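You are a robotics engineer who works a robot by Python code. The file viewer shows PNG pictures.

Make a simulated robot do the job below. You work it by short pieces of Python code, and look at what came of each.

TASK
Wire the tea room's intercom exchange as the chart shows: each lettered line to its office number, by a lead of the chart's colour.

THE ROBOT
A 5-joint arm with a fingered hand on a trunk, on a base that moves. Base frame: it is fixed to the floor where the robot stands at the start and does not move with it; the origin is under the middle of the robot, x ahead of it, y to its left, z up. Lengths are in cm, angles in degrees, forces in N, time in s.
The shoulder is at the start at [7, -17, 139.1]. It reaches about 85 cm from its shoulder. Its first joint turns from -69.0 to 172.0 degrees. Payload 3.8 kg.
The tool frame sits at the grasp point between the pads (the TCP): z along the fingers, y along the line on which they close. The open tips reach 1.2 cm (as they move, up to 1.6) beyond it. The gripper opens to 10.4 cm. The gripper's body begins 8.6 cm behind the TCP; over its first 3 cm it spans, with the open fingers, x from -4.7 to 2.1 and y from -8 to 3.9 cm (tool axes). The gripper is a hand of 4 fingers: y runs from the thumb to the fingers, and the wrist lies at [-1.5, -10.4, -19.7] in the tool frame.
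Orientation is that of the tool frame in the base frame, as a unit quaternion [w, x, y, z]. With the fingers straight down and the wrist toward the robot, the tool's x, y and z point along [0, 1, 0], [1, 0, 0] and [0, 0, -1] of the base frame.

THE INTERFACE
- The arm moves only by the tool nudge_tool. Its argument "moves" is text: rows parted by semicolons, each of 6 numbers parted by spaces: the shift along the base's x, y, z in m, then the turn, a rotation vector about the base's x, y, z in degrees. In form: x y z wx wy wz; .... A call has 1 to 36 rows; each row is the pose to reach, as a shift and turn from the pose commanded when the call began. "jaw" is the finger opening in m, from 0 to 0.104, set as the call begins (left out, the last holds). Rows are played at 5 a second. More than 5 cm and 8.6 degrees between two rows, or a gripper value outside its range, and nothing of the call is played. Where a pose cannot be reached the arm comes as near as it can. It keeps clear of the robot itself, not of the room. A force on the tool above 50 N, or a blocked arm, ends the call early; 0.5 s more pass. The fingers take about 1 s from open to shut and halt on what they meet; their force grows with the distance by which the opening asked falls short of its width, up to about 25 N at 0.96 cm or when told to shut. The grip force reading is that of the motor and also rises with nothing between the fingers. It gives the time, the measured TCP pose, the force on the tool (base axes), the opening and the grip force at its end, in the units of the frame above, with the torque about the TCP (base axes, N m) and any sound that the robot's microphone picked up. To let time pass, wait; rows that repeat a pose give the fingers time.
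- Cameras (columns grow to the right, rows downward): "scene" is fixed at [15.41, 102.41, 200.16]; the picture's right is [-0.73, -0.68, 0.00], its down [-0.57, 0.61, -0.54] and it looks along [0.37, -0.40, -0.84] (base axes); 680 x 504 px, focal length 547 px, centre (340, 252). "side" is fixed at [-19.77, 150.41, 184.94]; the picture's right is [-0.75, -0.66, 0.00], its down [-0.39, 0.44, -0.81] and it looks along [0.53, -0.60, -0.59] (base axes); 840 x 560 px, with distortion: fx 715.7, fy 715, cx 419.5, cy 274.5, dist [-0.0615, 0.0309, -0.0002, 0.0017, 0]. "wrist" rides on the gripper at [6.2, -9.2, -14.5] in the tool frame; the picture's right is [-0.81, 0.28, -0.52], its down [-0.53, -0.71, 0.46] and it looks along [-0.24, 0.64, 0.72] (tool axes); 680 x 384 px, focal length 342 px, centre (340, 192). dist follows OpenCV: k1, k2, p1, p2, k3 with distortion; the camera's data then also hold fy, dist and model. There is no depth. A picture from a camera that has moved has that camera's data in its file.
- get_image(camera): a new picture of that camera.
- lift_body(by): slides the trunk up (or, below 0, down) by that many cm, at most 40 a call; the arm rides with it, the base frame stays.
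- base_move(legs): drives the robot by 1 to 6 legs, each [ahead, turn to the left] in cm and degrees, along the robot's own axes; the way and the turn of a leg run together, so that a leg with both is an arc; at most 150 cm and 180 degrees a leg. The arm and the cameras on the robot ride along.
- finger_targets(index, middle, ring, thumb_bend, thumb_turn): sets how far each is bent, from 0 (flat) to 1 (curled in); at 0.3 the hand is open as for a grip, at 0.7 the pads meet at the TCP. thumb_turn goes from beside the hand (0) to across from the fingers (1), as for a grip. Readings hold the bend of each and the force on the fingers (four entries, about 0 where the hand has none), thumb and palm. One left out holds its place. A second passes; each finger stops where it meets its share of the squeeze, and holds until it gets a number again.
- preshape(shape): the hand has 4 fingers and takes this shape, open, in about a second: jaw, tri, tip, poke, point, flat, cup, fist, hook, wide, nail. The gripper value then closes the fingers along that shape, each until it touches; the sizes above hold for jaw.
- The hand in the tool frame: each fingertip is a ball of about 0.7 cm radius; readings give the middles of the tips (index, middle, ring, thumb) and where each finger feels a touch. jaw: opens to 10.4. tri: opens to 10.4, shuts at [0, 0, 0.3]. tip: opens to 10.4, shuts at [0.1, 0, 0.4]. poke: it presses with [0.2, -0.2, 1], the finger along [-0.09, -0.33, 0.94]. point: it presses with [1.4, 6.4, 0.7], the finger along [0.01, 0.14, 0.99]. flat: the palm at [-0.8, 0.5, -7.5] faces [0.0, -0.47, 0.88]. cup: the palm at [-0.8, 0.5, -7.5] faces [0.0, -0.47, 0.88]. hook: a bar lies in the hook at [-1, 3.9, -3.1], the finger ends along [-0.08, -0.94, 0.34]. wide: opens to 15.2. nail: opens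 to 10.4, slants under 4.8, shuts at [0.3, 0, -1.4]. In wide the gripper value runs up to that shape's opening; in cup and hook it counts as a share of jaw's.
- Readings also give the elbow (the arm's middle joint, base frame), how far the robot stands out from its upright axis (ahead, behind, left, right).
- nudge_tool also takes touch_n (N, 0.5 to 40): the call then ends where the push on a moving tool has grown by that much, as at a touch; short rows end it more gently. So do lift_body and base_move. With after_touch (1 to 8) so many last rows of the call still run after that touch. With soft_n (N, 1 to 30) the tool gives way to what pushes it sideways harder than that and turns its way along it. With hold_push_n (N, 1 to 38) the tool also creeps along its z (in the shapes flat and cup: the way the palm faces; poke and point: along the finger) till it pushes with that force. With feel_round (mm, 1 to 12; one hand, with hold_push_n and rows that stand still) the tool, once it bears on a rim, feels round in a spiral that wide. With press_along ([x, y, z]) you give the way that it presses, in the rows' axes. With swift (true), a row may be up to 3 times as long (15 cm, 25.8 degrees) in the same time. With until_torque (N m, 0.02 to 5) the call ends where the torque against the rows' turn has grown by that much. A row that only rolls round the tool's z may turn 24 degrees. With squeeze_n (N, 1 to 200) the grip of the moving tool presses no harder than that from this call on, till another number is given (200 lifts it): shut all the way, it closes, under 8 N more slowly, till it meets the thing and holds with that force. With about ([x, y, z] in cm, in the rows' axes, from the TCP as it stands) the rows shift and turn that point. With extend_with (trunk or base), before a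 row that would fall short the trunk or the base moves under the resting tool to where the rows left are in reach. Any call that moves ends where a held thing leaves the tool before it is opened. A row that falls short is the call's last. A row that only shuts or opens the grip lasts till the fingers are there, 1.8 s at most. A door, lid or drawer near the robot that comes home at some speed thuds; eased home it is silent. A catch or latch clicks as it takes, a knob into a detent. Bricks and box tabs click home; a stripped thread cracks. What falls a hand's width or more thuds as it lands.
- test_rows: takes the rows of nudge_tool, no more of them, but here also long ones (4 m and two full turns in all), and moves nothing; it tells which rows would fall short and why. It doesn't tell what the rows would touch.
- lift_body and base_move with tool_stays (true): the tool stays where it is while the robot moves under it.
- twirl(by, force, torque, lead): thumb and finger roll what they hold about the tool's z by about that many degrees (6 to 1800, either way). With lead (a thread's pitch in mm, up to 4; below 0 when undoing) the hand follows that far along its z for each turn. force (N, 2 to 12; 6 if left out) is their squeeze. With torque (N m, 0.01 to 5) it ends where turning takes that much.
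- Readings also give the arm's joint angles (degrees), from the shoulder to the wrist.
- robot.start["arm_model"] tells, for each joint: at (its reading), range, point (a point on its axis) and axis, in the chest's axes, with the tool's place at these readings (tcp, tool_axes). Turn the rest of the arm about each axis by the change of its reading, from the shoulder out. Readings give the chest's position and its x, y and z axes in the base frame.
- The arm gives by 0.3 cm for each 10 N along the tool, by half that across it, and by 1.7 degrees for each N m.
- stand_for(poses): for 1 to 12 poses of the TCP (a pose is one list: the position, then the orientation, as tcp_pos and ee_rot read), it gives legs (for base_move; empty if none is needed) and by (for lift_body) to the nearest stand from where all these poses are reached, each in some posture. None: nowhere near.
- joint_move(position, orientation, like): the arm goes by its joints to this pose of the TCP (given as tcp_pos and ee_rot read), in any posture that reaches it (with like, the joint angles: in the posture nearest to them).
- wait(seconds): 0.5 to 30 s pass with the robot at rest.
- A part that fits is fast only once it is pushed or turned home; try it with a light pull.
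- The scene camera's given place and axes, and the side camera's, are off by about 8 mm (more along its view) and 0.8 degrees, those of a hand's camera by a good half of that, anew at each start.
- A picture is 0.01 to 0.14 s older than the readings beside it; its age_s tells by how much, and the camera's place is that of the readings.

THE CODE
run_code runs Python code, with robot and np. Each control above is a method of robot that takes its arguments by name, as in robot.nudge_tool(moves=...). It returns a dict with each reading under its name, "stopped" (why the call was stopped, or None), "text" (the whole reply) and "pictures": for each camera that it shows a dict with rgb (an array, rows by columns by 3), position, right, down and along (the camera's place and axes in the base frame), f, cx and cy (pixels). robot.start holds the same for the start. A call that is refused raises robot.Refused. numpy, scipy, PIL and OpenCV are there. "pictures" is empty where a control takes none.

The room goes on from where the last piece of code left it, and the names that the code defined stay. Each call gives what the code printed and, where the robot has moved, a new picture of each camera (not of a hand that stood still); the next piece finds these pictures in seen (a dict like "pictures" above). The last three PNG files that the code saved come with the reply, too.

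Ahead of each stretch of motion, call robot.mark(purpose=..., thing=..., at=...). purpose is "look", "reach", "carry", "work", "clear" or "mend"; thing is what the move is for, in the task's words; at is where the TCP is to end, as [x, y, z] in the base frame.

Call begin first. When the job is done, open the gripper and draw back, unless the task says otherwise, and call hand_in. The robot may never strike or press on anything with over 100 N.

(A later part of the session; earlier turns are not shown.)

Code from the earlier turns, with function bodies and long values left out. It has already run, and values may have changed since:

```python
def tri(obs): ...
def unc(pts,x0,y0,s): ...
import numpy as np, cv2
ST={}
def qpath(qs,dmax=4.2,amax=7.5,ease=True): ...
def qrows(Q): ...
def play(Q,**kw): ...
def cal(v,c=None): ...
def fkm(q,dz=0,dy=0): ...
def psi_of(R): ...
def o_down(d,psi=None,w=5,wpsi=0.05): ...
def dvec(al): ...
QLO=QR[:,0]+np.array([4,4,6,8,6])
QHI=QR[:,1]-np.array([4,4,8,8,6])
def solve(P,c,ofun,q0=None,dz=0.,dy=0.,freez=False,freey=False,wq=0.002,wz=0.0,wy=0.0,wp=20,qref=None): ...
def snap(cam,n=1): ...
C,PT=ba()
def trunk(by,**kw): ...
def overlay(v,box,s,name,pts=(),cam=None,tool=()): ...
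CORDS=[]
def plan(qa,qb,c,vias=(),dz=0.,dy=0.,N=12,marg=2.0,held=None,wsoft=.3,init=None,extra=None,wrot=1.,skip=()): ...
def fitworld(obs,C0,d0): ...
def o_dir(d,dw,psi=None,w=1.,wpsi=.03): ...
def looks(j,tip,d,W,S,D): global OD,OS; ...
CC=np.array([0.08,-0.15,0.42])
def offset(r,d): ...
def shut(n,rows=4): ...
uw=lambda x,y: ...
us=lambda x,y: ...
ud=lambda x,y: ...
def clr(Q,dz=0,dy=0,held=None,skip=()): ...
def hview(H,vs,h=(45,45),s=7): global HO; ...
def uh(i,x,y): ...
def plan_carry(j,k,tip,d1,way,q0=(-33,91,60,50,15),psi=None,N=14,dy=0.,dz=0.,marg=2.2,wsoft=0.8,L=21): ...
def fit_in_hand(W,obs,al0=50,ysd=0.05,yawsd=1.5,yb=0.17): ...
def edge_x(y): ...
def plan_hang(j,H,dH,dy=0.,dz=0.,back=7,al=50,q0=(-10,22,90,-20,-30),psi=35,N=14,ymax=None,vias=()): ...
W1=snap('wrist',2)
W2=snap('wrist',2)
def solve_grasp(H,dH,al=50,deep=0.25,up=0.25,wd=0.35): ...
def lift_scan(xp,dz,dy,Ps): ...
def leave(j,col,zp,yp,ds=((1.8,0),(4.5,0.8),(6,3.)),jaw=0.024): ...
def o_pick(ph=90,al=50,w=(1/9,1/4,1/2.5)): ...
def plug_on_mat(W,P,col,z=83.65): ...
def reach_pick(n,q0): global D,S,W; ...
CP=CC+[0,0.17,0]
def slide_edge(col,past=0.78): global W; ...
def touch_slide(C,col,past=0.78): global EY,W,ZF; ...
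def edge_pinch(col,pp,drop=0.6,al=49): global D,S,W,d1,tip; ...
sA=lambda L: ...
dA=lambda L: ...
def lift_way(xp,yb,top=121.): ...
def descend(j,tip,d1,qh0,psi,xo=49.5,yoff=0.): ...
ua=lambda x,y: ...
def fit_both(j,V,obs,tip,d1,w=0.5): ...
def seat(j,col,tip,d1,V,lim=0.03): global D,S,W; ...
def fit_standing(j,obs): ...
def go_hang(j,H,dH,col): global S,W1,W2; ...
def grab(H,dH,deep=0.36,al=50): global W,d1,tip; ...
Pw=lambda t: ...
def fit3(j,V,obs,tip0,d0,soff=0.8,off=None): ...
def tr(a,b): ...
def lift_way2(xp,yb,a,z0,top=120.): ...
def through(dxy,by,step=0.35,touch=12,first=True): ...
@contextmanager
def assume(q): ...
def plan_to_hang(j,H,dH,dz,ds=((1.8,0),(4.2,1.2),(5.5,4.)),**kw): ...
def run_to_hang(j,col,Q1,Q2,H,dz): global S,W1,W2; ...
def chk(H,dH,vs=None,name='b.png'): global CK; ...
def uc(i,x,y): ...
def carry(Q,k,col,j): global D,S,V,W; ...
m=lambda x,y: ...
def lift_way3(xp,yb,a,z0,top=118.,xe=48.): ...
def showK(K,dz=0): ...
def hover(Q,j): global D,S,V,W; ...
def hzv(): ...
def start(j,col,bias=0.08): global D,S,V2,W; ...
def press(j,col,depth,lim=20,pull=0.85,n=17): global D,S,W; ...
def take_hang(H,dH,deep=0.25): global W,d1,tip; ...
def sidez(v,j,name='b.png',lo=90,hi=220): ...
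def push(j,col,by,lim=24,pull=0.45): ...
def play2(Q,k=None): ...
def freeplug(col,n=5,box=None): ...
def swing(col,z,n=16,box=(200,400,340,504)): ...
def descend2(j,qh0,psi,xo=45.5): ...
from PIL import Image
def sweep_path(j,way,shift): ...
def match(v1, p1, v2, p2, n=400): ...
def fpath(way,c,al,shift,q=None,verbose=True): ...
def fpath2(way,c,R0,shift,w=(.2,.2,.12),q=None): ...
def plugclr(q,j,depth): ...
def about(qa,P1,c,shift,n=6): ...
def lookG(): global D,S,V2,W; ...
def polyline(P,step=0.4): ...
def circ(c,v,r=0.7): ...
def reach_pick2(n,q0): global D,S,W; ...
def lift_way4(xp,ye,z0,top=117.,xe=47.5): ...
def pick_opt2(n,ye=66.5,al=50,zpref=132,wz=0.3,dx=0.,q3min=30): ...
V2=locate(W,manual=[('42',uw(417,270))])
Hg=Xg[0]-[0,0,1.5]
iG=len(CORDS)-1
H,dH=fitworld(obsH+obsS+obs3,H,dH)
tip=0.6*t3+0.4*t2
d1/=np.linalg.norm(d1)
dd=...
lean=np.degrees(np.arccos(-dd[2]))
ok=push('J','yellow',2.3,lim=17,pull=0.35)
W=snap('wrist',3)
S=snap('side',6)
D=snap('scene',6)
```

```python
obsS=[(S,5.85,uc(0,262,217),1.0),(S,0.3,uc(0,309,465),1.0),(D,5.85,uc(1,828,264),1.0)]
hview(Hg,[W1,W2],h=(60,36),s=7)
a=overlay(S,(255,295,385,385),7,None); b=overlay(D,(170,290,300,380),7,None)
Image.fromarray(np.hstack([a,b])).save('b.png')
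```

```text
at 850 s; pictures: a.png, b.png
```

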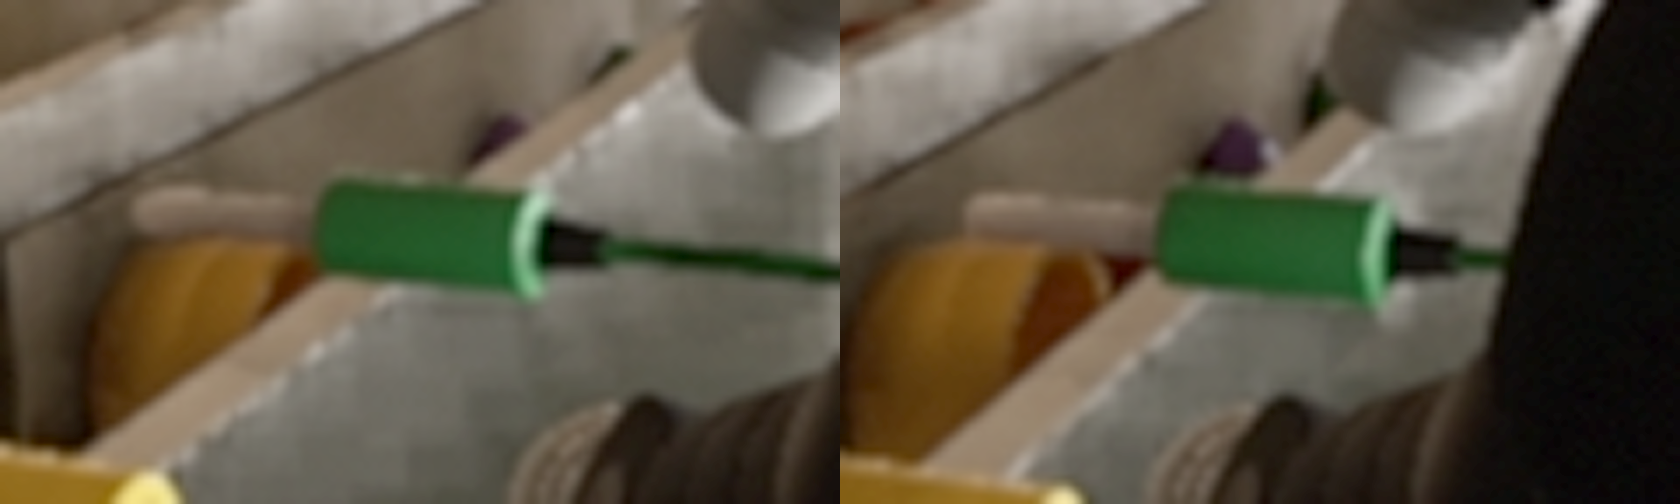

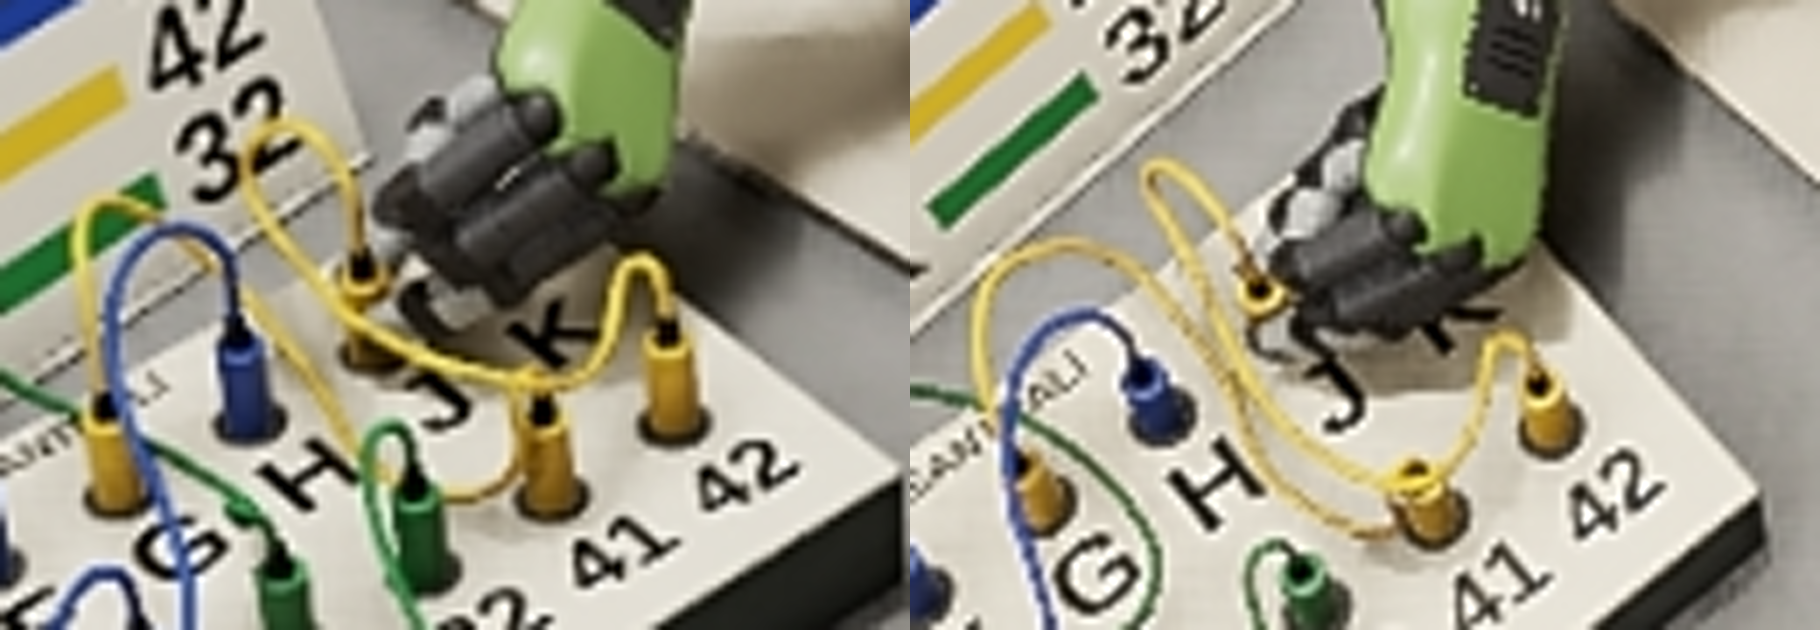

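```python
obsG0=[(W1,0.3,uh(0,152,210),1),(W1,2.85,uh(0,335,228),0.8),(W1,5.85,uh(0,534,247),0.6),(W2,0.3,uh(1,985,215),1),(W2,2.85,uh(1,1172,235),0.8),(W2,5.85,uh(1,1380,254),0.6)]
H,dH=fitworld(obsG0+obsS,Hg,np.array([-0.09,0,-1.]))
pS=unc([(668,310),(640,260),(612,310),(580,370),(520,382),(440,365),(370,335),(300,275),(252,205),(250,150),(295,125),(340,165),(358,235)],255,295,7)
pD=unc([(1540-910,370),(1505-910,338),(1482-910,390),(1462-910,450),(1420-910,482),(1350-910,475),(1290-910,425),(1230-910,340),(1180-910,255),(1148-910,185),(1160-910,162),(1200-910,205),(1245-910,265)],170,290,7)
out=[tri([(cal(S),a),(cal(D),b)]) for a,b in zip(pS,pD)]
for X,e in out: print(np.round(X,1),np.round(e,1))
m=match(cal(S),pS,cal(D),pD); print(np.round(m,1))
```

```text
centre [46.27 91.57 68.22] dir [-0.08 -0.06 -1.  ] sd [0.04 0.1  0.05 0.04 0.02 0.3 ] res [ 1.5  0.5 -0.7  0.3  0.6  0.6  0.5  0.1 -1.3 -0.4  0.1 -0.1  0.5  1.   1.3  0.5  0.4  0.7 -0.2 -0.   0. ]
[61.6 78.7 91.4] [0.2 0.3]
[62.4 79.1 93.1] [0.2 0.2]
[62.  80.6 92.4] [0.  0.1]
[61.5 82.2 91.5] [0.7 0.7]
[61.6 84.  92.2] [2.  1.9]
[63.  85.5 92.9] [2.5 2.3]
[65.8 85.6 92.5] [2.6 2.5]
[69.5 85.  92.2] [2.8 2.7]
[72.5 84.2 92.7] [2.4 2.3]
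[74.5 83.1 93.1] [0.1 0.1]
[74.  82.3 93.9] [2.1 1.9]
[72.2 82.3 93.4] [2.3 2.1]
[70.9 82.5 91.5] [0.5 0.4]
[[ 61.8  78.7  91.3   0.    2. ]
 [ 62.3  79.1  93.1   0.   22. ]
 [ 61.8  80.8  92.7   0.   54. ]
 [ 61.2  82.6  92.    0.   90. ]
 [ 61.8  84.3  92.3   0.  122. ]
 [ 64.2  85.1  92.1   0.  162. ]
 [ 67.7  84.8  90.9   0.1 206. ]
 [ 72.   83.8  90.2   0.  262. ]
 [ 75.2  82.9  90.5   0.  310. ]
 [ 74.5  83.1  93.1   0.1 320. ]
 [ 70.3  84.5  97.1   0.  290. ]
 [ 70.6  82.9  94.6   0.  382. ]
 [ 67.1  85.2  95.3   0.  228. ]]
at 850 s; pictures: none, as the robot has not moved
```

```python
print(type(CORDS[0]),np.array(CORDS[5]).shape)
def dens(P,step=0.7):
    P=np.array(P,float); s=np.r_[0,np.cumsum(np.linalg.norm(np.diff(P,axis=0),axis=1))]; t=np.linspace(0,s[-1],int(s[-1]/step)+1)
    return np.array([np.interp(t,s,P[:,i]) for i in range(3)]).T
cJ=np.array([(61.7,78.9,91.3),(62.3,79.1,93.1),(61.8,80.8,92.7),(61.3,82.6,92.2),(61.8,84.3,92.4),(64.2,85.1,92.3),(67.7,84.8,91.5),(72,83.8,91),(75.2,82.9,91.3),(75.2,82.6,93.5),(73.5,82.5,95),(71.3,82.5,94),(70.6,82.5,91.3)])
print(np.round(np.array(CORDS[5]),1)[:6])
greenhang=CORDS.pop(iG)
CORDS.append(cJ); iJ=len(CORDS)-1
tp0=CP+4.65*dvec(52)
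for dz in (0,2,4,6,8):
    qg,_,_,c=solve(H,CC,o_dir(dvec(50),dH,35,1,0.01),q0=(7,15,54,-4,-46),dz=dz)
    p,R=fkm(qg,dz,0)
    qh,_,_,c2=solve(PT['K']+[0,0,1.9],tp0,o_down(dvec(52),None,2,0.01),q0=(-38,82,64,51,2),dz=dz)
    qe,_,_,c3=solve(PT['K']+[0,0,-0.8],tp0,o_down(dvec(52),None,2,0.01),q0=qh,dz=dz)
    print(dz,np.round(qg),'psi %.0f'%psi_of(R),round(c,2),clr([qg],dz),'| K',np.round(qh),'psi %.0f'%psi_of(fkm(qh)[1]),round(c2,2),clr([qh],dz),np.round(qe),'psi %.0f'%psi_of(fkm(qe)[1]),round(c3,2),clr([qe],dz-2.1))
```

```text
<class 'numpy.ndarray'> (80, 3)
[[62.1 83.4 91.2]
 [62.1 83.4 91.6]
 [62.1 83.5 92. ]
 [62.  83.5 92.4]
 [62.  83.6 92.8]
 [61.9 83.9 92.6]]
0 [  4.  17.  73. -24. -39.] psi 30 0.0 {'table': (1.4, 0, 4)} | K [-38.  87.  56.  68.  -1.] psi 87 0.0 {'soft': (3.5, 0, 1)} [-38.  84.  59.  60.  -1.] psi 82 0.0 {'panel': (2.2, 0, 2)}
2 [  5.  16.  67. -20. -40.] psi 30 0.0 {'table': (1.4, 0, 4)} | K [-38.  85.  58.  62.  -1.] psi 83 0.0 {'soft': (3.7, 0, 1)} [-37.  81.  62.  54.  -1.] psi 77 0.0 {'panel': (2.2, 0, 2)}
4 [  7.  15.  61. -15. -41.] psi 30 0.0 {'table': (1.4, 0, 4)} | K [-37.  82.  61.  57.  -1.] psi 79 0.0 {'soft': (3.8, 0, 1)} [-37.  78.  64.  48.  -0.] psi 72 0.0 {'panel': (2.2, 0, 2), 'soft': (3.9, 0, 0)}
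6 [  9.  14.  53. -10. -42.] psi 31 0.0 {'table': (1.4, 0, 4)} | K [-37.  79.  63.  50.  -0.] psi 74 0.0 {'soft': (3.8, 0, 0)} [-35.  75.  67.  41.  -0.] psi 67 0.0 {'panel': (2.2, 0, 2), 'soft': (3.7, 0, 0)}
8 [ 13.  14.  44.  -3. -43.] psi 31 0.0 {'table': (1.4, 0, 4)} | K [-36.  76.  66.  43.  -0.] psi 69 0.0 {'soft': (3.6, 0, 0)} [-34.  72.  69.  33.  -1.] psi 61 0.0 {'panel': (2.2, 0, 2), 'soft': (3.3, 0, 3)}
at 850 s; pictures: none, as the robot has not moved
```

```python
print([k for k in robot.start.keys()])
print(robot.start['text'][:1500])
Q1,Q2,qg,qp=plan_to_hang('32',H,dH,0,ds=((1.8,0.3),(4.0,1.8),(5.5,5.)),q0=(4,17,73,-24,-39),psi=32,ymax=87)
for q in list(Q1)+list(Q2)[::2]:
    p,R=fkm(q); print(np.round(q),np.round(p+R@CC,1))
```

```text
['stopped', 'text', 'time', 'tcp_pos', 'ee_rot', 'contact_force', 'moment', 'gripper_width', 'grip_force', 'shape', 'bend', 'finger forces', 'fingertips', 'joint angles', 'elbow', 'trunk travel left (down, up)', 'robot x, y, heading', 'stands out', 'chest position', 'chest axes', 'pictures', 'arm_model']
time: 0.0
tcp_pos: [46.56, -39.67, 102.84]
ee_rot: [0.0, 0.707, 0.708, 0.0]
contact_force: [-0.6, -0.1, -0.6]
moment: [0.0, 0.01, 0.0]
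gripper_width: 10.36
grip_force: 0.1
shape: jaw
bend: [0.3, 0.3, 0.3, 0.3, 0.97]
finger forces: [0.0, 0.0, 0.1, 0.0, 0.0, 0.0]
fingertips: [[0.66, 5.81, 0.3], [-1.18, 5.89, 0.44], [-2.78, 5.89, 0.03], [-0.06, -5.87, 0.19]]
joint angles: [-53.0, 118.9, 0.0, 108.8, 0.0, -18.8, 118.9]
elbow: [22.06, -46.4, 146.59]
trunk travel left (down, up): [-84.3, 9.7]
robot x, y, heading: [0.12, -0.08, -0.2]
stands out: [54.2, 27.2, 30.9, 54.1]
chest position: [0.03, -0.09, 138.93]
chest axes: [[1.0, 0.0, 0.0], [0.0, 1.0, 0.0003], [0.0, -0.0003, 1.0]]
retreat {'panel': (3.5, 0, 4), 'J': (0.5, 0, 1), 'soft': (1.1, 0, 1)}
grasp [  4.  17.  73. -24. -39.] psi 30 0.0 {'table': (1.4, 0, 4)} pre [ -3.  16.  93. -38. -38.] 0.22 {} {}
18 {'table': (2.7, 8, 18), 'mat': (3.1, 7, 18), 'panel': (3.1, 4, 4), 'soft': (3.5, 2, 4)}
trunk [{}, {}, {}]
[-31.  78.  68.  39.   6.] [70.3 82.2 89.2]
[-33.  81.  65.  47.   5.] [69.8 81.2 90.4]
[-34.  83.  62.  56.   4.] [69.3 80.3 91.8]
[-35.  85.  59.  65.   3.] [69.  79.5 93.8]
[-35.  87.  56.  72.   3.] [68.7 78.9 96. ]
[-35.  88.  55.  76.   3.] [68.6 78.7 97.1]
[-36.  87.  56.  76.   3.] [67.3 77.8 96. ]
[-41.  85.  63.  77.   7.] [61.6 74.5 92.3]
[-37.  81.  75.  68.  12.] [55.1 76.9 91.8]
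[-32.  74.  85.  50.  13.] [51.3 81.1 91.1]
[-28.  65.  94.  33.   9.] [48.5 83.7 89.5]
[-26.  55. 102.  15.   4.] [46.1 85.2 87.9]
[-22.  42. 107.  -3.  -8.] [44.3 85.8 85.1]
[-17.  28. 106. -20. -23.] [43.2 86.1 80.3]
[ -7.  18.  97. -35. -35.] [42.3 88.  74.6]
at 850 s; pictures: none, as the robot has not moved
```

```python
t=robot.test_rows(moves=qrows(list(Q1)+list(Q2)))['text']; print(t[:200])
assert t.startswith('every row is in reach')
robot.mark(purpose='clear',thing='yellow plug in J',at=[float(v) for v in fkm(Q1[-1])[0]])
r=play([ST['q'].copy()]*2+list(Q1),jaw=0.028); assert not r['stopped']
WJ=snap('wrist',2)
robot.mark(purpose='reach',thing='green lead, free plug',at=[float(v) for v in H])
k=len(Q2)-3
r=play(Q2[:k]); assert not r['stopped']
W1=snap('wrist',2); play(Q2[k:])
W2=snap('wrist',2); S=snap('side',3); D=snap('scene',3)
hview(H,[W1,W2],h=(78,50),s=6); chk(H,dH,[S,D])
```

```text
every row is in reach
fingertips at the last pose, as now bent (base frame): [[41.5, 90.1, 73.5], [39.0, 87.1, 78.8], [39.8, 87.4, 80.4], [42.7, 88.0, 73.8]]
t854.1 p[68.45 78.44 97.74] q[-34.9  88.4  54.5  75.7   3. ] b[10.95 36.66 91.  ] z124.96 F[ 0.8 -0.1  0.7] w2.56 g0.1 
   > joints allow a turn about the tool's z of: [10.0, -10.0]
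t858.3 p[43.06 85.73 80.88] q[-17.1  28.3 106.4 -19.4 -21.8] b[10.95 36.66 91.  ] z124.91 F[-0.2 -0.4  0.2] w2.56 g0.1 
   > joints allow a turn about the tool's z of: [0.0, 0.0]
t859.4 p[41.61 89.01 73.65] q[ -3.1  15.6  93.3 -37.7 -38.4] b[10.95 36.66 91.  ] z124.91 F[ 0.1 -0.4  0. ] w2.56 g0.0 
   > joints allow a turn about the tool's z of: [0.0, 0.0]
at 859 s; pictures: scene, wrist, side, a.png, b.png
```

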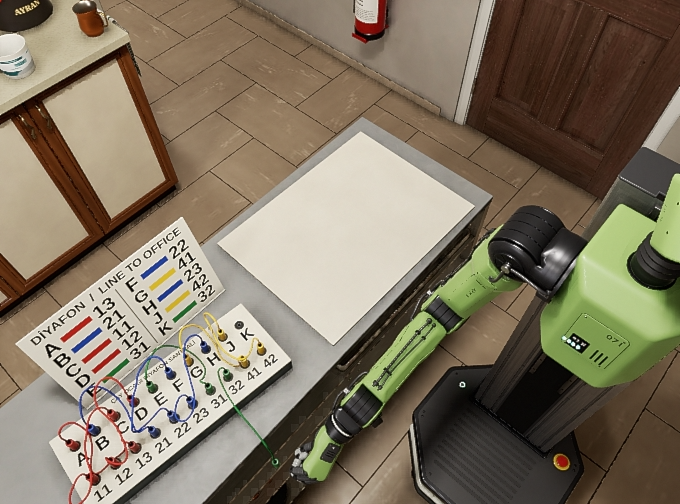

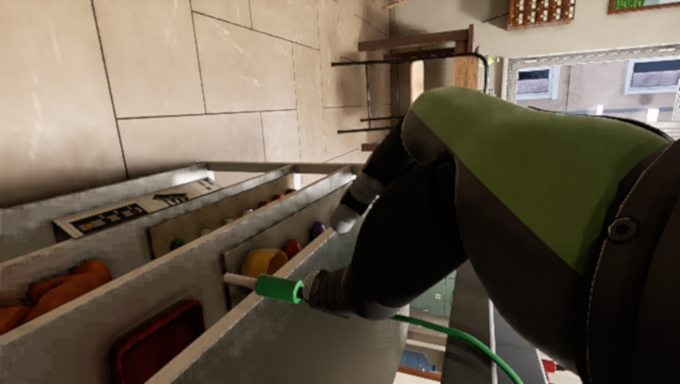

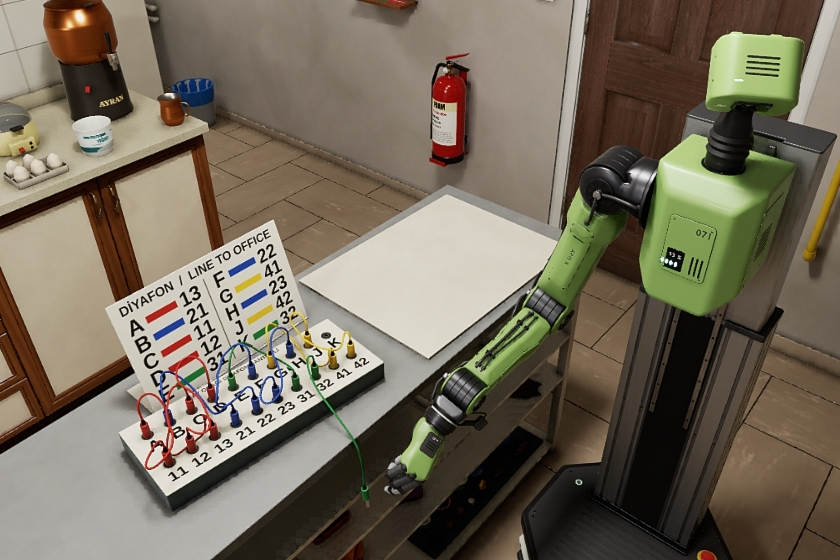

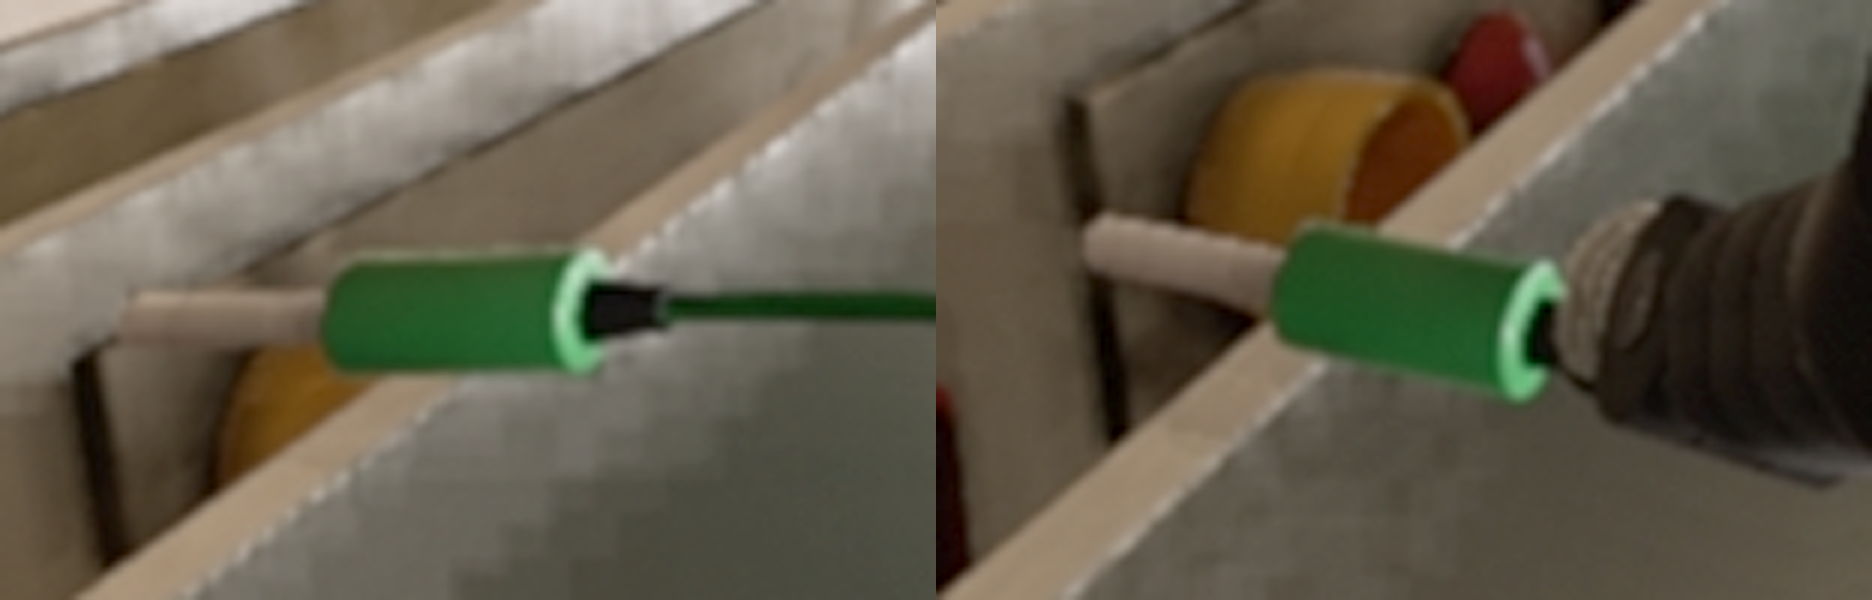

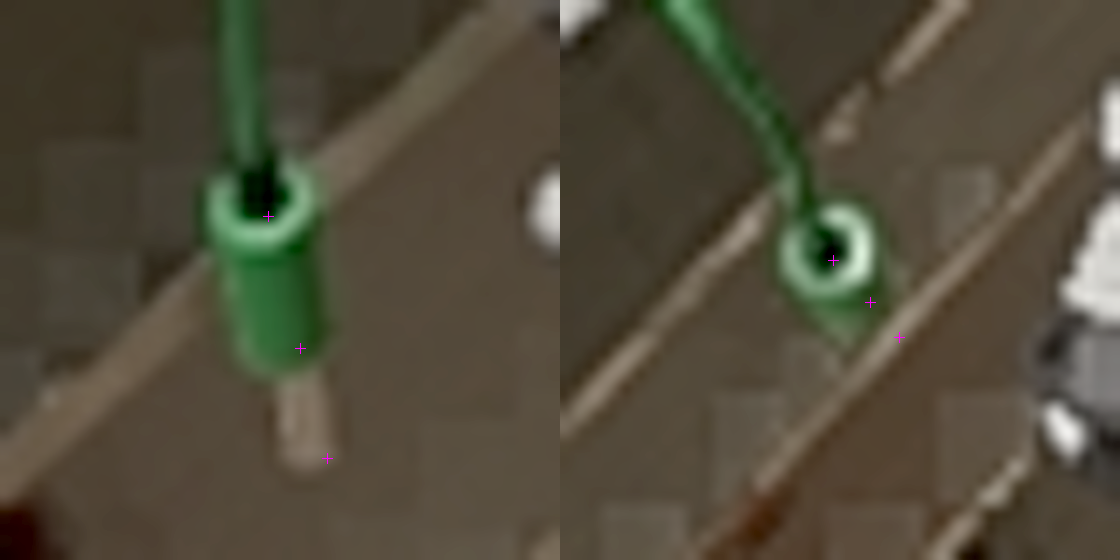

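```python
obsH=[(W1,0.3,uh(0,142,318),0.8),(W1,2.85,uh(0,350,316),0.8),(W1,5.85,uh(0,582,312),0.5),
      (W2,0.3,uh(1,1110,242),0.5),(W2,2.85,uh(1,1303,286),0.8),(W2,5.85,uh(1,1532,332),0.5)]
obsS=[(S,5.85,uc(0,262,203),1.2),(S,0.3,uc(0,307,451),1.2)]
H,dH=fitworld(obsH+obsS,H,dH); print(H,dH)
_=fitworld(obsH+obsS+obsG0,H,dH)
qg,qm=solve_grasp(H,dH,deep=0.2)
Q=qpath([ST['q'],qm],dmax=1.6); print(len(Q),clr(Q))
```

```text
centre [46.37 91.64 68.15] dir [-0.08 -0.06 -0.99] sd [0.05 0.1  0.07 0.03 0.02 0.3 ] res [ 2.2 -0.4  0.5 -0.4  2.4 -0.1 -0.8  0.6 -2.1 -0.6 -2.   0.2 -0.2  0.9  0.8  0.6 -0.   0.  -0. ]
[46.37 91.64 68.15] [-0.08 -0.06 -0.99]
centre [46.3  91.55 68.22] dir [-0.08 -0.06 -1.  ] sd [0.04 0.08 0.05 0.03 0.02 0.3 ] res [ 2.1 -0.8  0.4 -0.9  2.4 -1.1 -0.9  0.5 -2.1 -0.7 -1.9 -0.   0.4  0.6  1.1  0.3  1.5  0.8 -0.8  0.8  0.4  1.4  0.5  0.3 -1.4  0.  -0.1  0.6  0.  -0.  -0. ]
[  4.1  17.3  73.2 -24.8 -37.3] psi 29 0.056 [ 0.77 -0.    0.64] {'table': (1.1, 0, 4)} [  1.4  17.   80.8 -29.8 -36.9]
5 {'table': (2.6, 4, 4)}
at 859 s; pictures: none, as the robot has not moved
```

```python
robot.mark(purpose='reach',thing='green lead, free plug',at=[float(v) for v in np.round(fkm(qg)[0],1)])
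r=play(Q); W3=snap('wrist',3); hview(H,[W3],h=(110,60),s=6)
```

```text
t860.9 p[44.98 90.78 70.45] q[  2.   16.9  79.8 -29.7 -37. ] b[10.95 36.66 91.  ] z124.91 F[0.2 0.1 0.6] w2.56 g0.0 
   > joints allow a turn about the tool's z of: [0.0, 0.0]
at 861 s; pictures: scene, wrist, side, a.png
```

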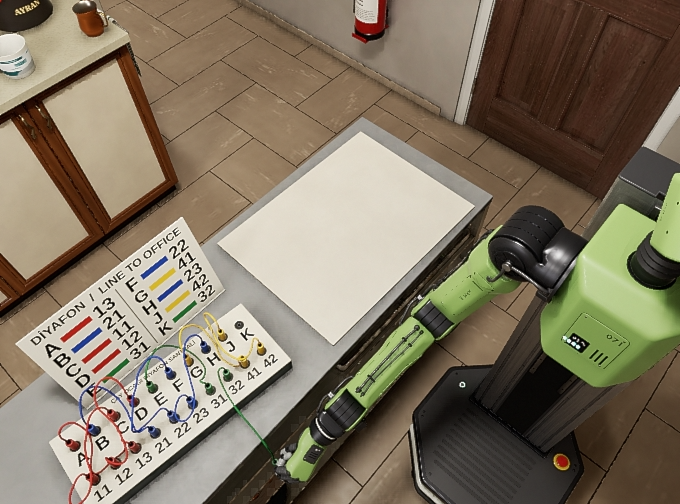

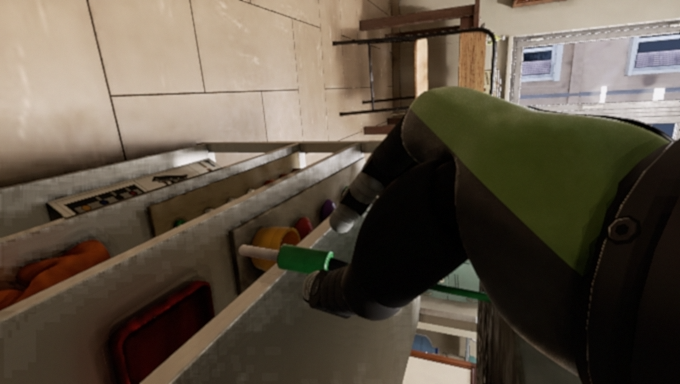

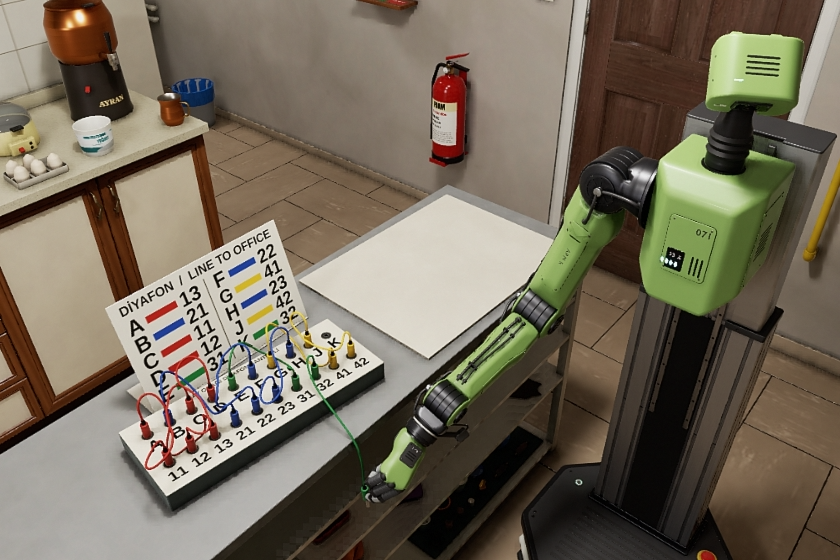

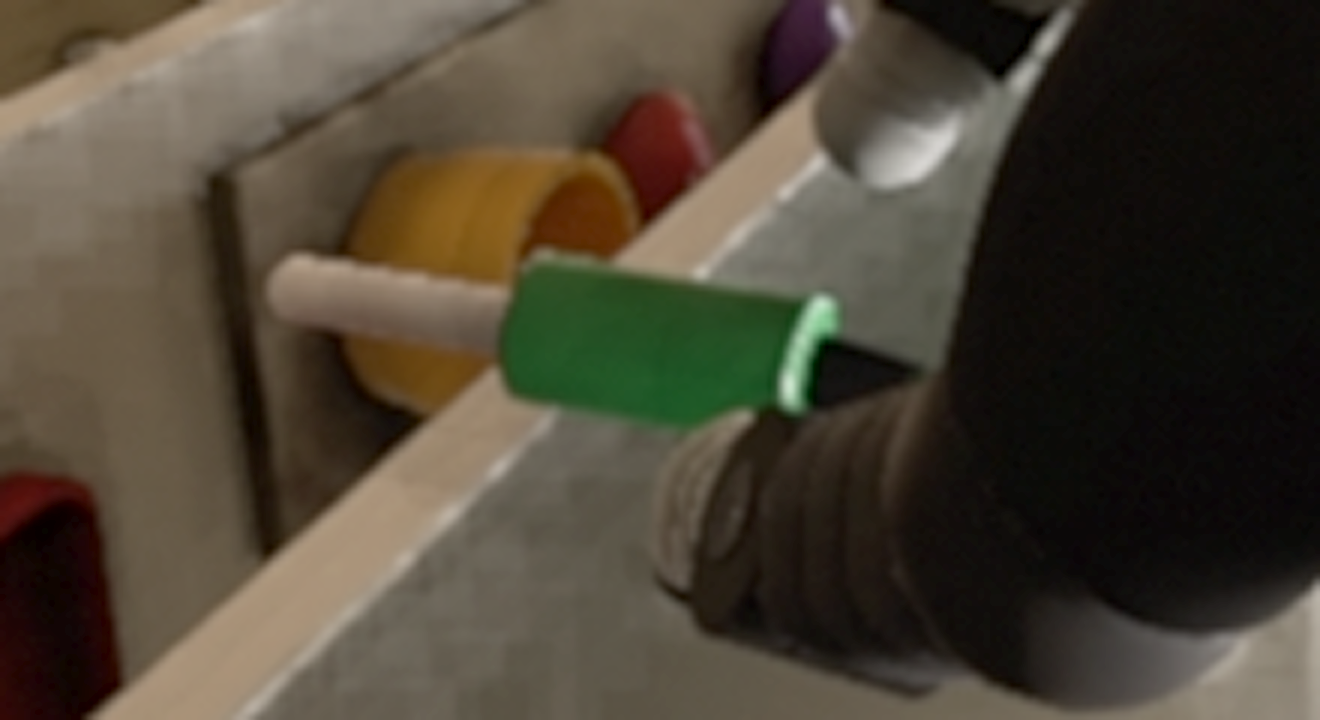

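```python
obs3=[(W3,0.3,uh(0,299,288),0.5),(W3,2.85,uh(0,528,327),0.7),(W3,5.85,uh(0,809,371),0.8)]
Hn,dHn=fitworld(obsH+obsS+obs3,H,dH); print(Hn,dHn)
assert np.linalg.norm(Hn-H)<0.35
H,dH=Hn,dHn
take_hang(H,dH,deep=0.27)
```

```text
centre [46.38 91.78 68.06] dir [-0.09 -0.08 -0.99] sd [0.05 0.1  0.06 0.03 0.02 0.3 ] res [ 1.7 -1.4  0.3 -1.1  2.3 -0.8 -1.4 -1.5 -2.2 -1.8 -2.1 -1.7 -0.7  1.5  0.7  1.1  1.   2.2 -0.3  2.   0.3  3.4 -0.1  0.   0. ]
[46.38 91.78 68.06] [-0.09 -0.08 -0.99]
[  5.6  17.   71.8 -26.3 -37. ] psi 27 0.036 [ 0.77 -0.    0.64] {'table': (1.1, 0, 4)} [  3.   16.7  79.5 -31.5 -36.7]
t862.3 p[46.41 91.89 68.78] q[  5.5  17.   72.3 -26.6 -36.8] b[10.95 36.66 91.  ] z124.91 F[0.2 0.3 0.1] w2.56 g0.1 
   > joints allow a turn about the tool's z of: [0.0, 0.0]
t864.2 p[46.36 91.97 68.77] q[  5.6  16.9  72.2 -26.6 -36.9] b[10.95 36.66 91.  ] z124.91 F[ 0.8 -1.1  0.3] w0.35 g4.7 
   > mean force: [0.14, 0.16, 0.06]
   > touch: [[0.02, 0.55, 0.54], -, -, [0.08, -0.88, 0.31]]
   > joints allow a turn about the tool's z of: [0.0, 0.0]
offset 0.023458395259007576 [[ 0.13  1.09  0.52]
 [ 0.06 -1.42  0.38]]
at 864 s; pictures: scene, wrist, side, a.png
```

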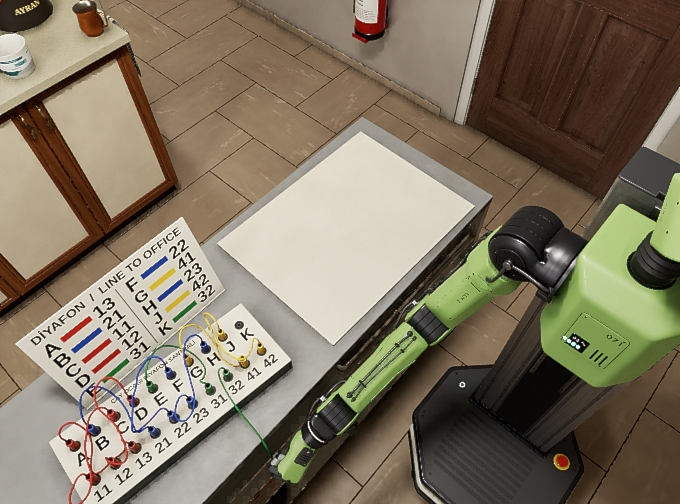

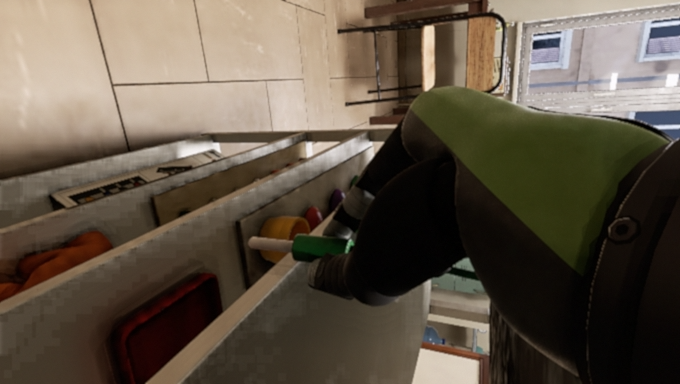

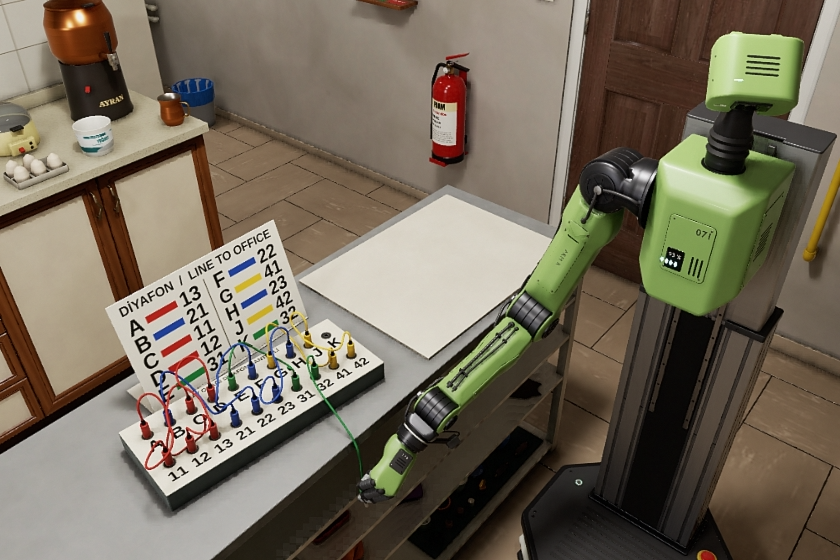

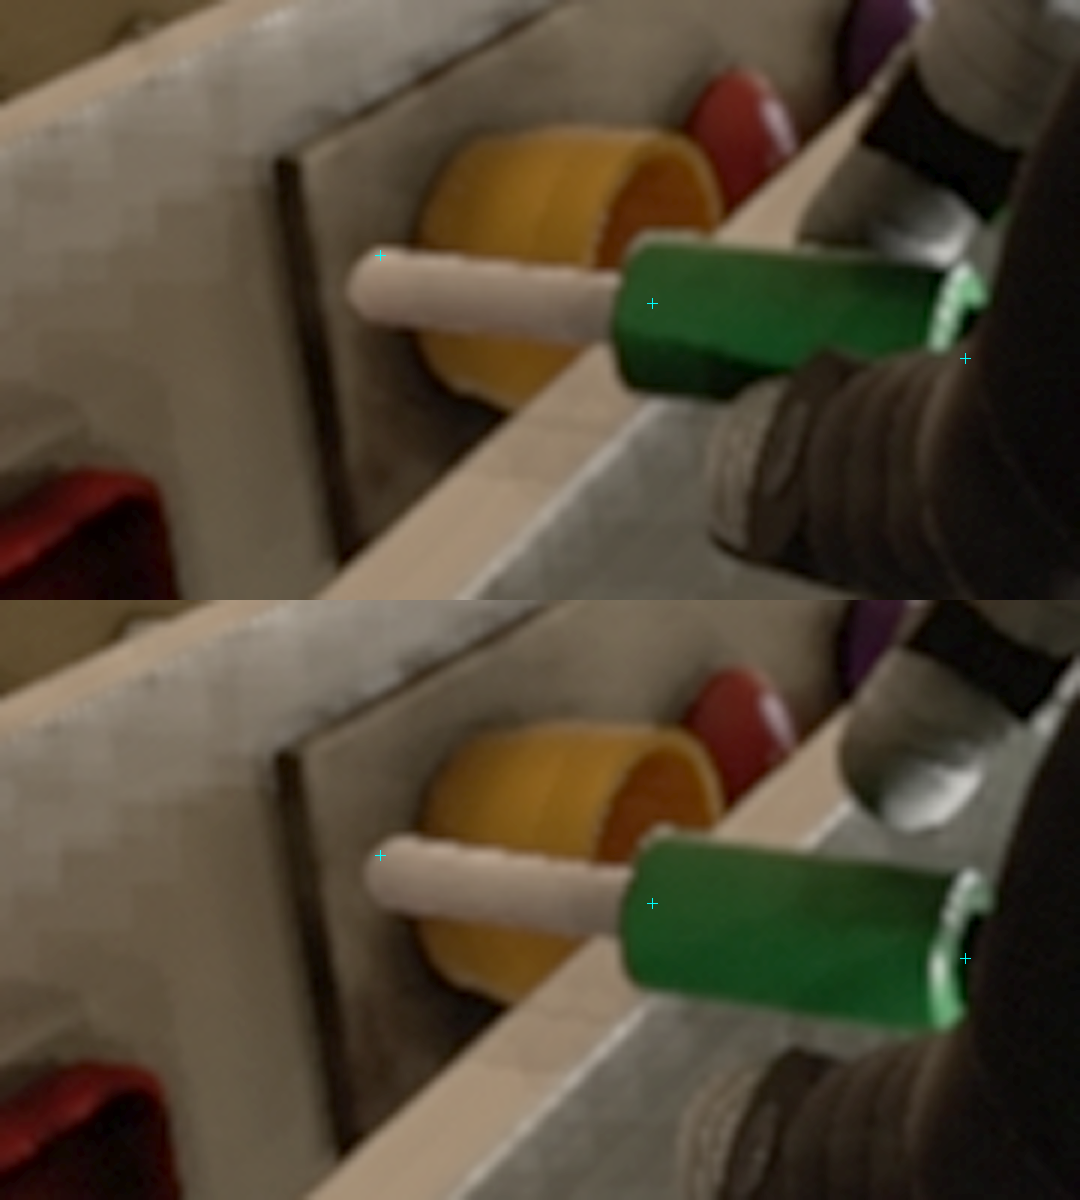

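```python
tip,d1=fit_in_hand(W,[(0.3,uw(384,286),0.5),(None,uw(595,307),0.4),(2.85,uw(642,310),0.8),(5.85,uw(960,343),2)],al0=50,yawsd=1.7)
d1=d1+[0,0.03,0]; d1/=np.linalg.norm(d1)
Q,qh=plan_carry('32','K',tip,d1,[(44.3,90.5,79),(46,88.5,90),(52,85.5,99),(60,81.5,104),(67.5,78.3,104),(70.1,77.8,99)],q0=(-38,87,56,68,-1))
for q in Q[::2]:
    p,R=fkm(q); print(np.round(q),np.round(p+R@CC,1),np.round(R@d1,2))
print(robot.test_rows(moves=qrows(Q))['text'][:100] if len(Q)<=36 else 'long')
```

```text
alpha 49.0 yaw -3.7 along 0.34 offset -0.11 y -0.02 ct [0.1  0.01 0.45] res [ 0.8 -0.4 -0.  -1.   0.3 -0.4  0.2 -0.3 -2.2]
hover [-38.3  87.8  56.6  66.6   4.3] psi 86 0.0 {'soft': (3.5, 0, 1)} home {'panel': (2.3, 0, 4)}
Traceback (most recent call last):
  File "code456", line 3, in <module>
    Q,qh=plan_carry('32','K',tip,d1,[(44.3,90.5,79),(46,88.5,90),(52,85.5,99),(60,81.5,104),(67.5,78.3,104),(70.1,77.8,99)],q0=(-38,87,56,68,-1))
         ~~~~~~~~~~^^^^^^^^^^^^^^^^^^^^^^^^^^^^^^^^^^^^^^^^^^^^^^^^^^^^^^^^^^^^^^^^^^^^^^^^^^^^^^^^^^^^^^^^^^^^^^^^^^^^^^^^^^^^^^^^^^^^^^^^^^^^^^
  File "code135", line 14, in plan_carry
    K=plan(ST['q'],qh,CC,vias=vias,N=N,held=tip,extra=leash(j,L),marg=marg,wsoft=wsoft,init=init,dy=dy,dz=dz)
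TypeError: unsupported operand type(s) for *: 'float' and 'dict'
at 864 s; pictures: none, as the robot has not moved
```

```python
import linecache,dis
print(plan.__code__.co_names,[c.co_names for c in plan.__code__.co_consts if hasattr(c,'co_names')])
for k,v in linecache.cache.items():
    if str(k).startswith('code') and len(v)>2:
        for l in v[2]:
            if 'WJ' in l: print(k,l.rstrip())
for n,f in list(globals().items()):
    if hasattr(f,'__code__'):
        nm=set(f.__code__.co_names)
        for c in f.__code__.co_consts:
            if hasattr(c,'co_names'): nm|=set(c.co_names)
        if 'WJ' in nm: print('uses WJ:',n,f.__code__.co_filename)
```

```text
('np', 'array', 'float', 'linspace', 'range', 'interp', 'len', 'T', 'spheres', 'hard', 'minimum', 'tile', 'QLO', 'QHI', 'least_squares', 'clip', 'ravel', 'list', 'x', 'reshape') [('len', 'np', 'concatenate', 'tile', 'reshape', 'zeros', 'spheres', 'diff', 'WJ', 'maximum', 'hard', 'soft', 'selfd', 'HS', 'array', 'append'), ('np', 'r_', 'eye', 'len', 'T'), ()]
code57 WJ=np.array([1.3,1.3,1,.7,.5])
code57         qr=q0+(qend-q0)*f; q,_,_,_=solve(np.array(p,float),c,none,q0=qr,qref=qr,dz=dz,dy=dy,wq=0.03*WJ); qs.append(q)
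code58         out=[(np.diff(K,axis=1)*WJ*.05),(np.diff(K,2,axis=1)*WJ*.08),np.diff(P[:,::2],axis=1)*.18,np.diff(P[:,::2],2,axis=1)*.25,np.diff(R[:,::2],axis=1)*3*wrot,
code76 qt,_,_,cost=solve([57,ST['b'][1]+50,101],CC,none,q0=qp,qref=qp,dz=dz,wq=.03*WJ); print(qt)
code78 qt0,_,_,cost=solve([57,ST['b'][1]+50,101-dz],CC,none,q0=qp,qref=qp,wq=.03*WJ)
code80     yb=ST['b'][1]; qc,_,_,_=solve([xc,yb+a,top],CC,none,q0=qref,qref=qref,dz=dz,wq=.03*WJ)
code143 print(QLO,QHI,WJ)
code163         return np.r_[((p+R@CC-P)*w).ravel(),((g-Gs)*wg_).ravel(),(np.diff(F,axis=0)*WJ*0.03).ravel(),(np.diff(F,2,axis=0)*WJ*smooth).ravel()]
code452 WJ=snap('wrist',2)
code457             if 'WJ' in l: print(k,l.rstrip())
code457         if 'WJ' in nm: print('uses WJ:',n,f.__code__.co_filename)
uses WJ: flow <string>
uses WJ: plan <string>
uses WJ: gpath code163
at 864 s; pictures: none, as the robot has not moved
```

```python
picJ=WJ; WJ=np.array([1.3,1.3,1,.7,.5])
Q,qh=plan_carry('32','K',tip,d1,[(44.3,90.5,79),(46,88.5,90),(52,85.5,99),(60,81.5,104),(67.5,78.3,104),(70.1,77.8,99)],q0=(-38,87,56,68,-1))
for q in Q[::2]:
    p,R=fkm(q); print(np.round(q),np.round(p+R@CC,1),np.round(R@d1,2))
print(robot.test_rows(moves=qrows(Q))['text'][:100] if len(Q)<=36 else 'long'); print(QLO,QHI)
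```

```text
hover [-38.3  87.8  56.6  66.6   4.3] psi 86 0.0 {'soft': (3.5, 0, 1)} home {'panel': (2.3, 0, 4)}
21 {'table': (2.3, 5, 18), 'soft': (3.5, 18, 1)}
[  3.  18.  76. -24. -35.] [46.3 91.8 69.7] [-0.07 -0.04 -1.  ]
[ -6.  22.  88. -15. -27.] [45.  91.  75.7] [-0.14  0.19 -0.97]
[-13.  29.  97.  -3. -17.] [44.2 89.8 82. ] [-0.24  0.35 -0.91]
[-17.  43.  99.  12.  -5.] [45.5 88.8 88. ] [-0.34  0.4  -0.85]
[-19.  56.  94.  29.   4.] [47.5 87.9 92.5] [-0.42  0.35 -0.84]
[-20.  67.  86.  47.  11.] [50.3 86.7 96.2] [-0.46  0.27 -0.84]
[-20.  76.  76.  64.  17.] [ 54.2  84.7 100. ] [-0.46  0.17 -0.87]
[-22.  84.  65.  79.  19.] [ 59.4  82.1 103. ] [-0.4   0.09 -0.91]
[-26.  88.  54.  85.  17.] [ 65.3  79.6 103.2] [-0.29  0.05 -0.96]
[-33.  88.  52.  78.  10.] [69.3 78.3 98.5] [-0.12  0.03 -0.99]
[-38.  88.  57.  67.   4.] [70.1 78.1 93.8] [ 0.  0. -1.]
would fall short: row 15 (row 15: the arm can't take that pose from this posture; short by 3.4 cm an
[ -64.  -19.   14. -107. -166.] [166. 143. 136. 107. 166.]
at 864 s; pictures: scene, wrist, side
```

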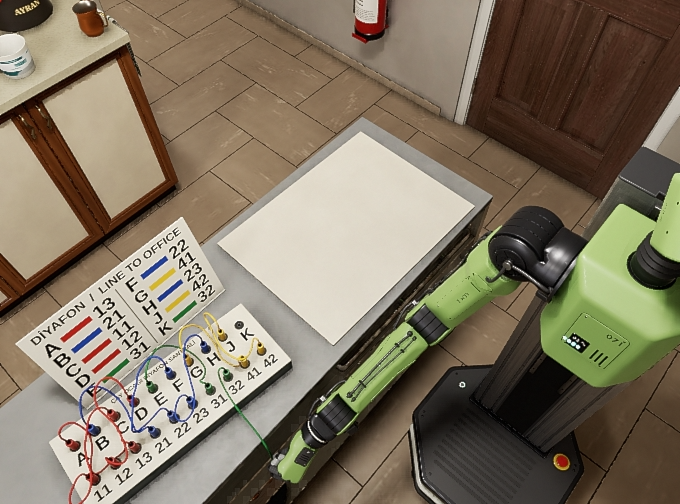

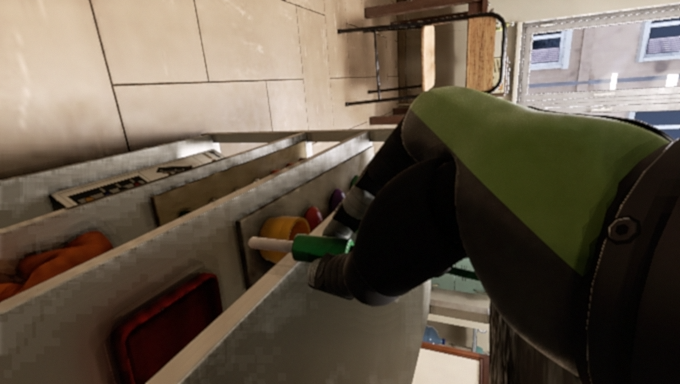

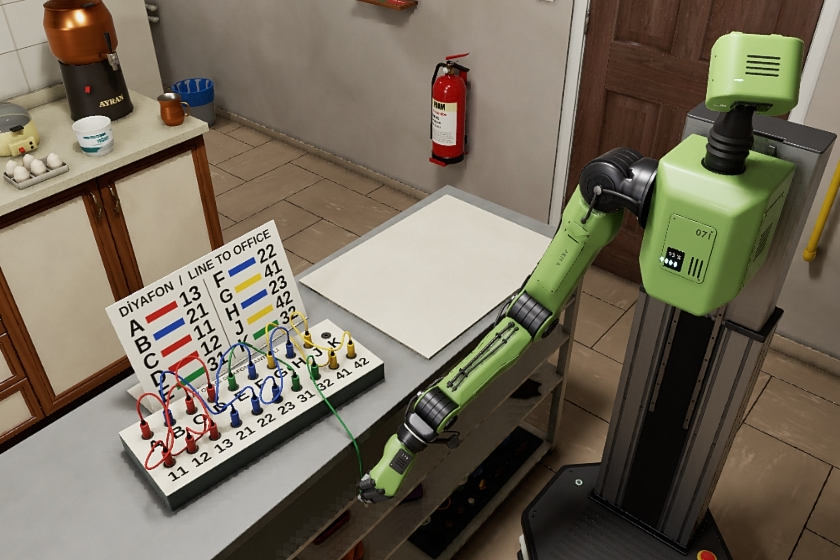

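```python
print(robot.test_rows(moves=qrows(Q))['text'][:500])
old=QHI[3]; QHI[3]=74
try:
    Q,qh=plan_carry('32','K',tip,d1,[(44.3,90.5,79),(46,88.5,90),(52,85.5,99),(60,81.5,104),(67.5,78.3,103.5),(70.1,77.8,99)],q0=(-38,87,56,68,-1))
finally: QHI[3]=old
for q in Q[::2]:
    p,R=fkm(q); print(np.round(q),np.round(p+R@CC,1),np.round(R@d1,2))
print(robot.test_rows(moves=qrows(Q))['text'][:400] if len(Q)<=36 else 'long')
```

```text
would fall short: row 15 (row 15: the arm can't take that pose from this posture; short by 3.4 cm and 3.0 degrees; another posture of the arm reaches the last pose; with extend_with the robot looks for a place from which the rows are in reach)
fingertips at the last pose, as now bent (base frame): [[68.8, 78.2, 93.6], [70.1, 74.1, 98.2], [70.4, 74.5, 100.0], [71.3, 78.0, 93.7]]
hover [-38.3  87.8  56.6  66.6   4.3] psi 86 0.0 {'soft': (3.5, 0, 1)} home {'panel': (2.3, 0, 4)}
21 {'table': (2.2, 0, 4), 'soft': (3.4, 17, 1)}
[  3.  18.  75. -24. -35.] [46.3 91.8 69.6] [-0.08 -0.04 -1.  ]
[ -5.  21.  86. -14. -25.] [45.2 91.1 74.8] [-0.17  0.18 -0.97]
[-11.  27.  94.  -3. -14.] [44.3 90.2 80.6] [-0.3   0.35 -0.89]
[-16.  39.  96.  12.  -0.] [44.9 89.1 86.4] [-0.44  0.4  -0.8 ]
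[-18.  54.  93.  29.  13.] [47.1 88.  91.6] [-0.55  0.32 -0.77]
[-19.  67.  85.  46.  25.] [50.3 86.5 96.2] [-0.6   0.16 -0.78]
[-21.  79.  76.  63.  34.] [ 54.7  84.5 100.4] [-0.58 -0.01 -0.82]
[-24.  88.  65.  74.  38.] [ 60.3  82.4 102.9] [-0.49 -0.13 -0.86]
[-29.  91.  57.  74.  34.] [ 66.4  81.1 101.4] [-0.36 -0.14 -0.92]
[-35.  90.  54.  72.  17.] [69.6 79.  97.4] [-0.15 -0.07 -0.99]
[-38.  88.  57.  67.   4.] [70.1 78.1 93.8] [ 0.  0. -1.]
would fall short: row 14, 15 (row 14: the arm can't take that pose from this posture; short by 1.2 cm and 1.0 degrees; another posture of the arm reaches the last pose; with extend_with the robot looks for a place from which the rows are in reach)
fingertips at the last pose, as now bent (base frame): [[68.8, 78.2, 93.6], [70.1, 74.1, 98.2], [70.4, 74.5, 100.0], [71.3, 78.0, 93.7]]
at 864 s; pictures: scene, wrist, side
```

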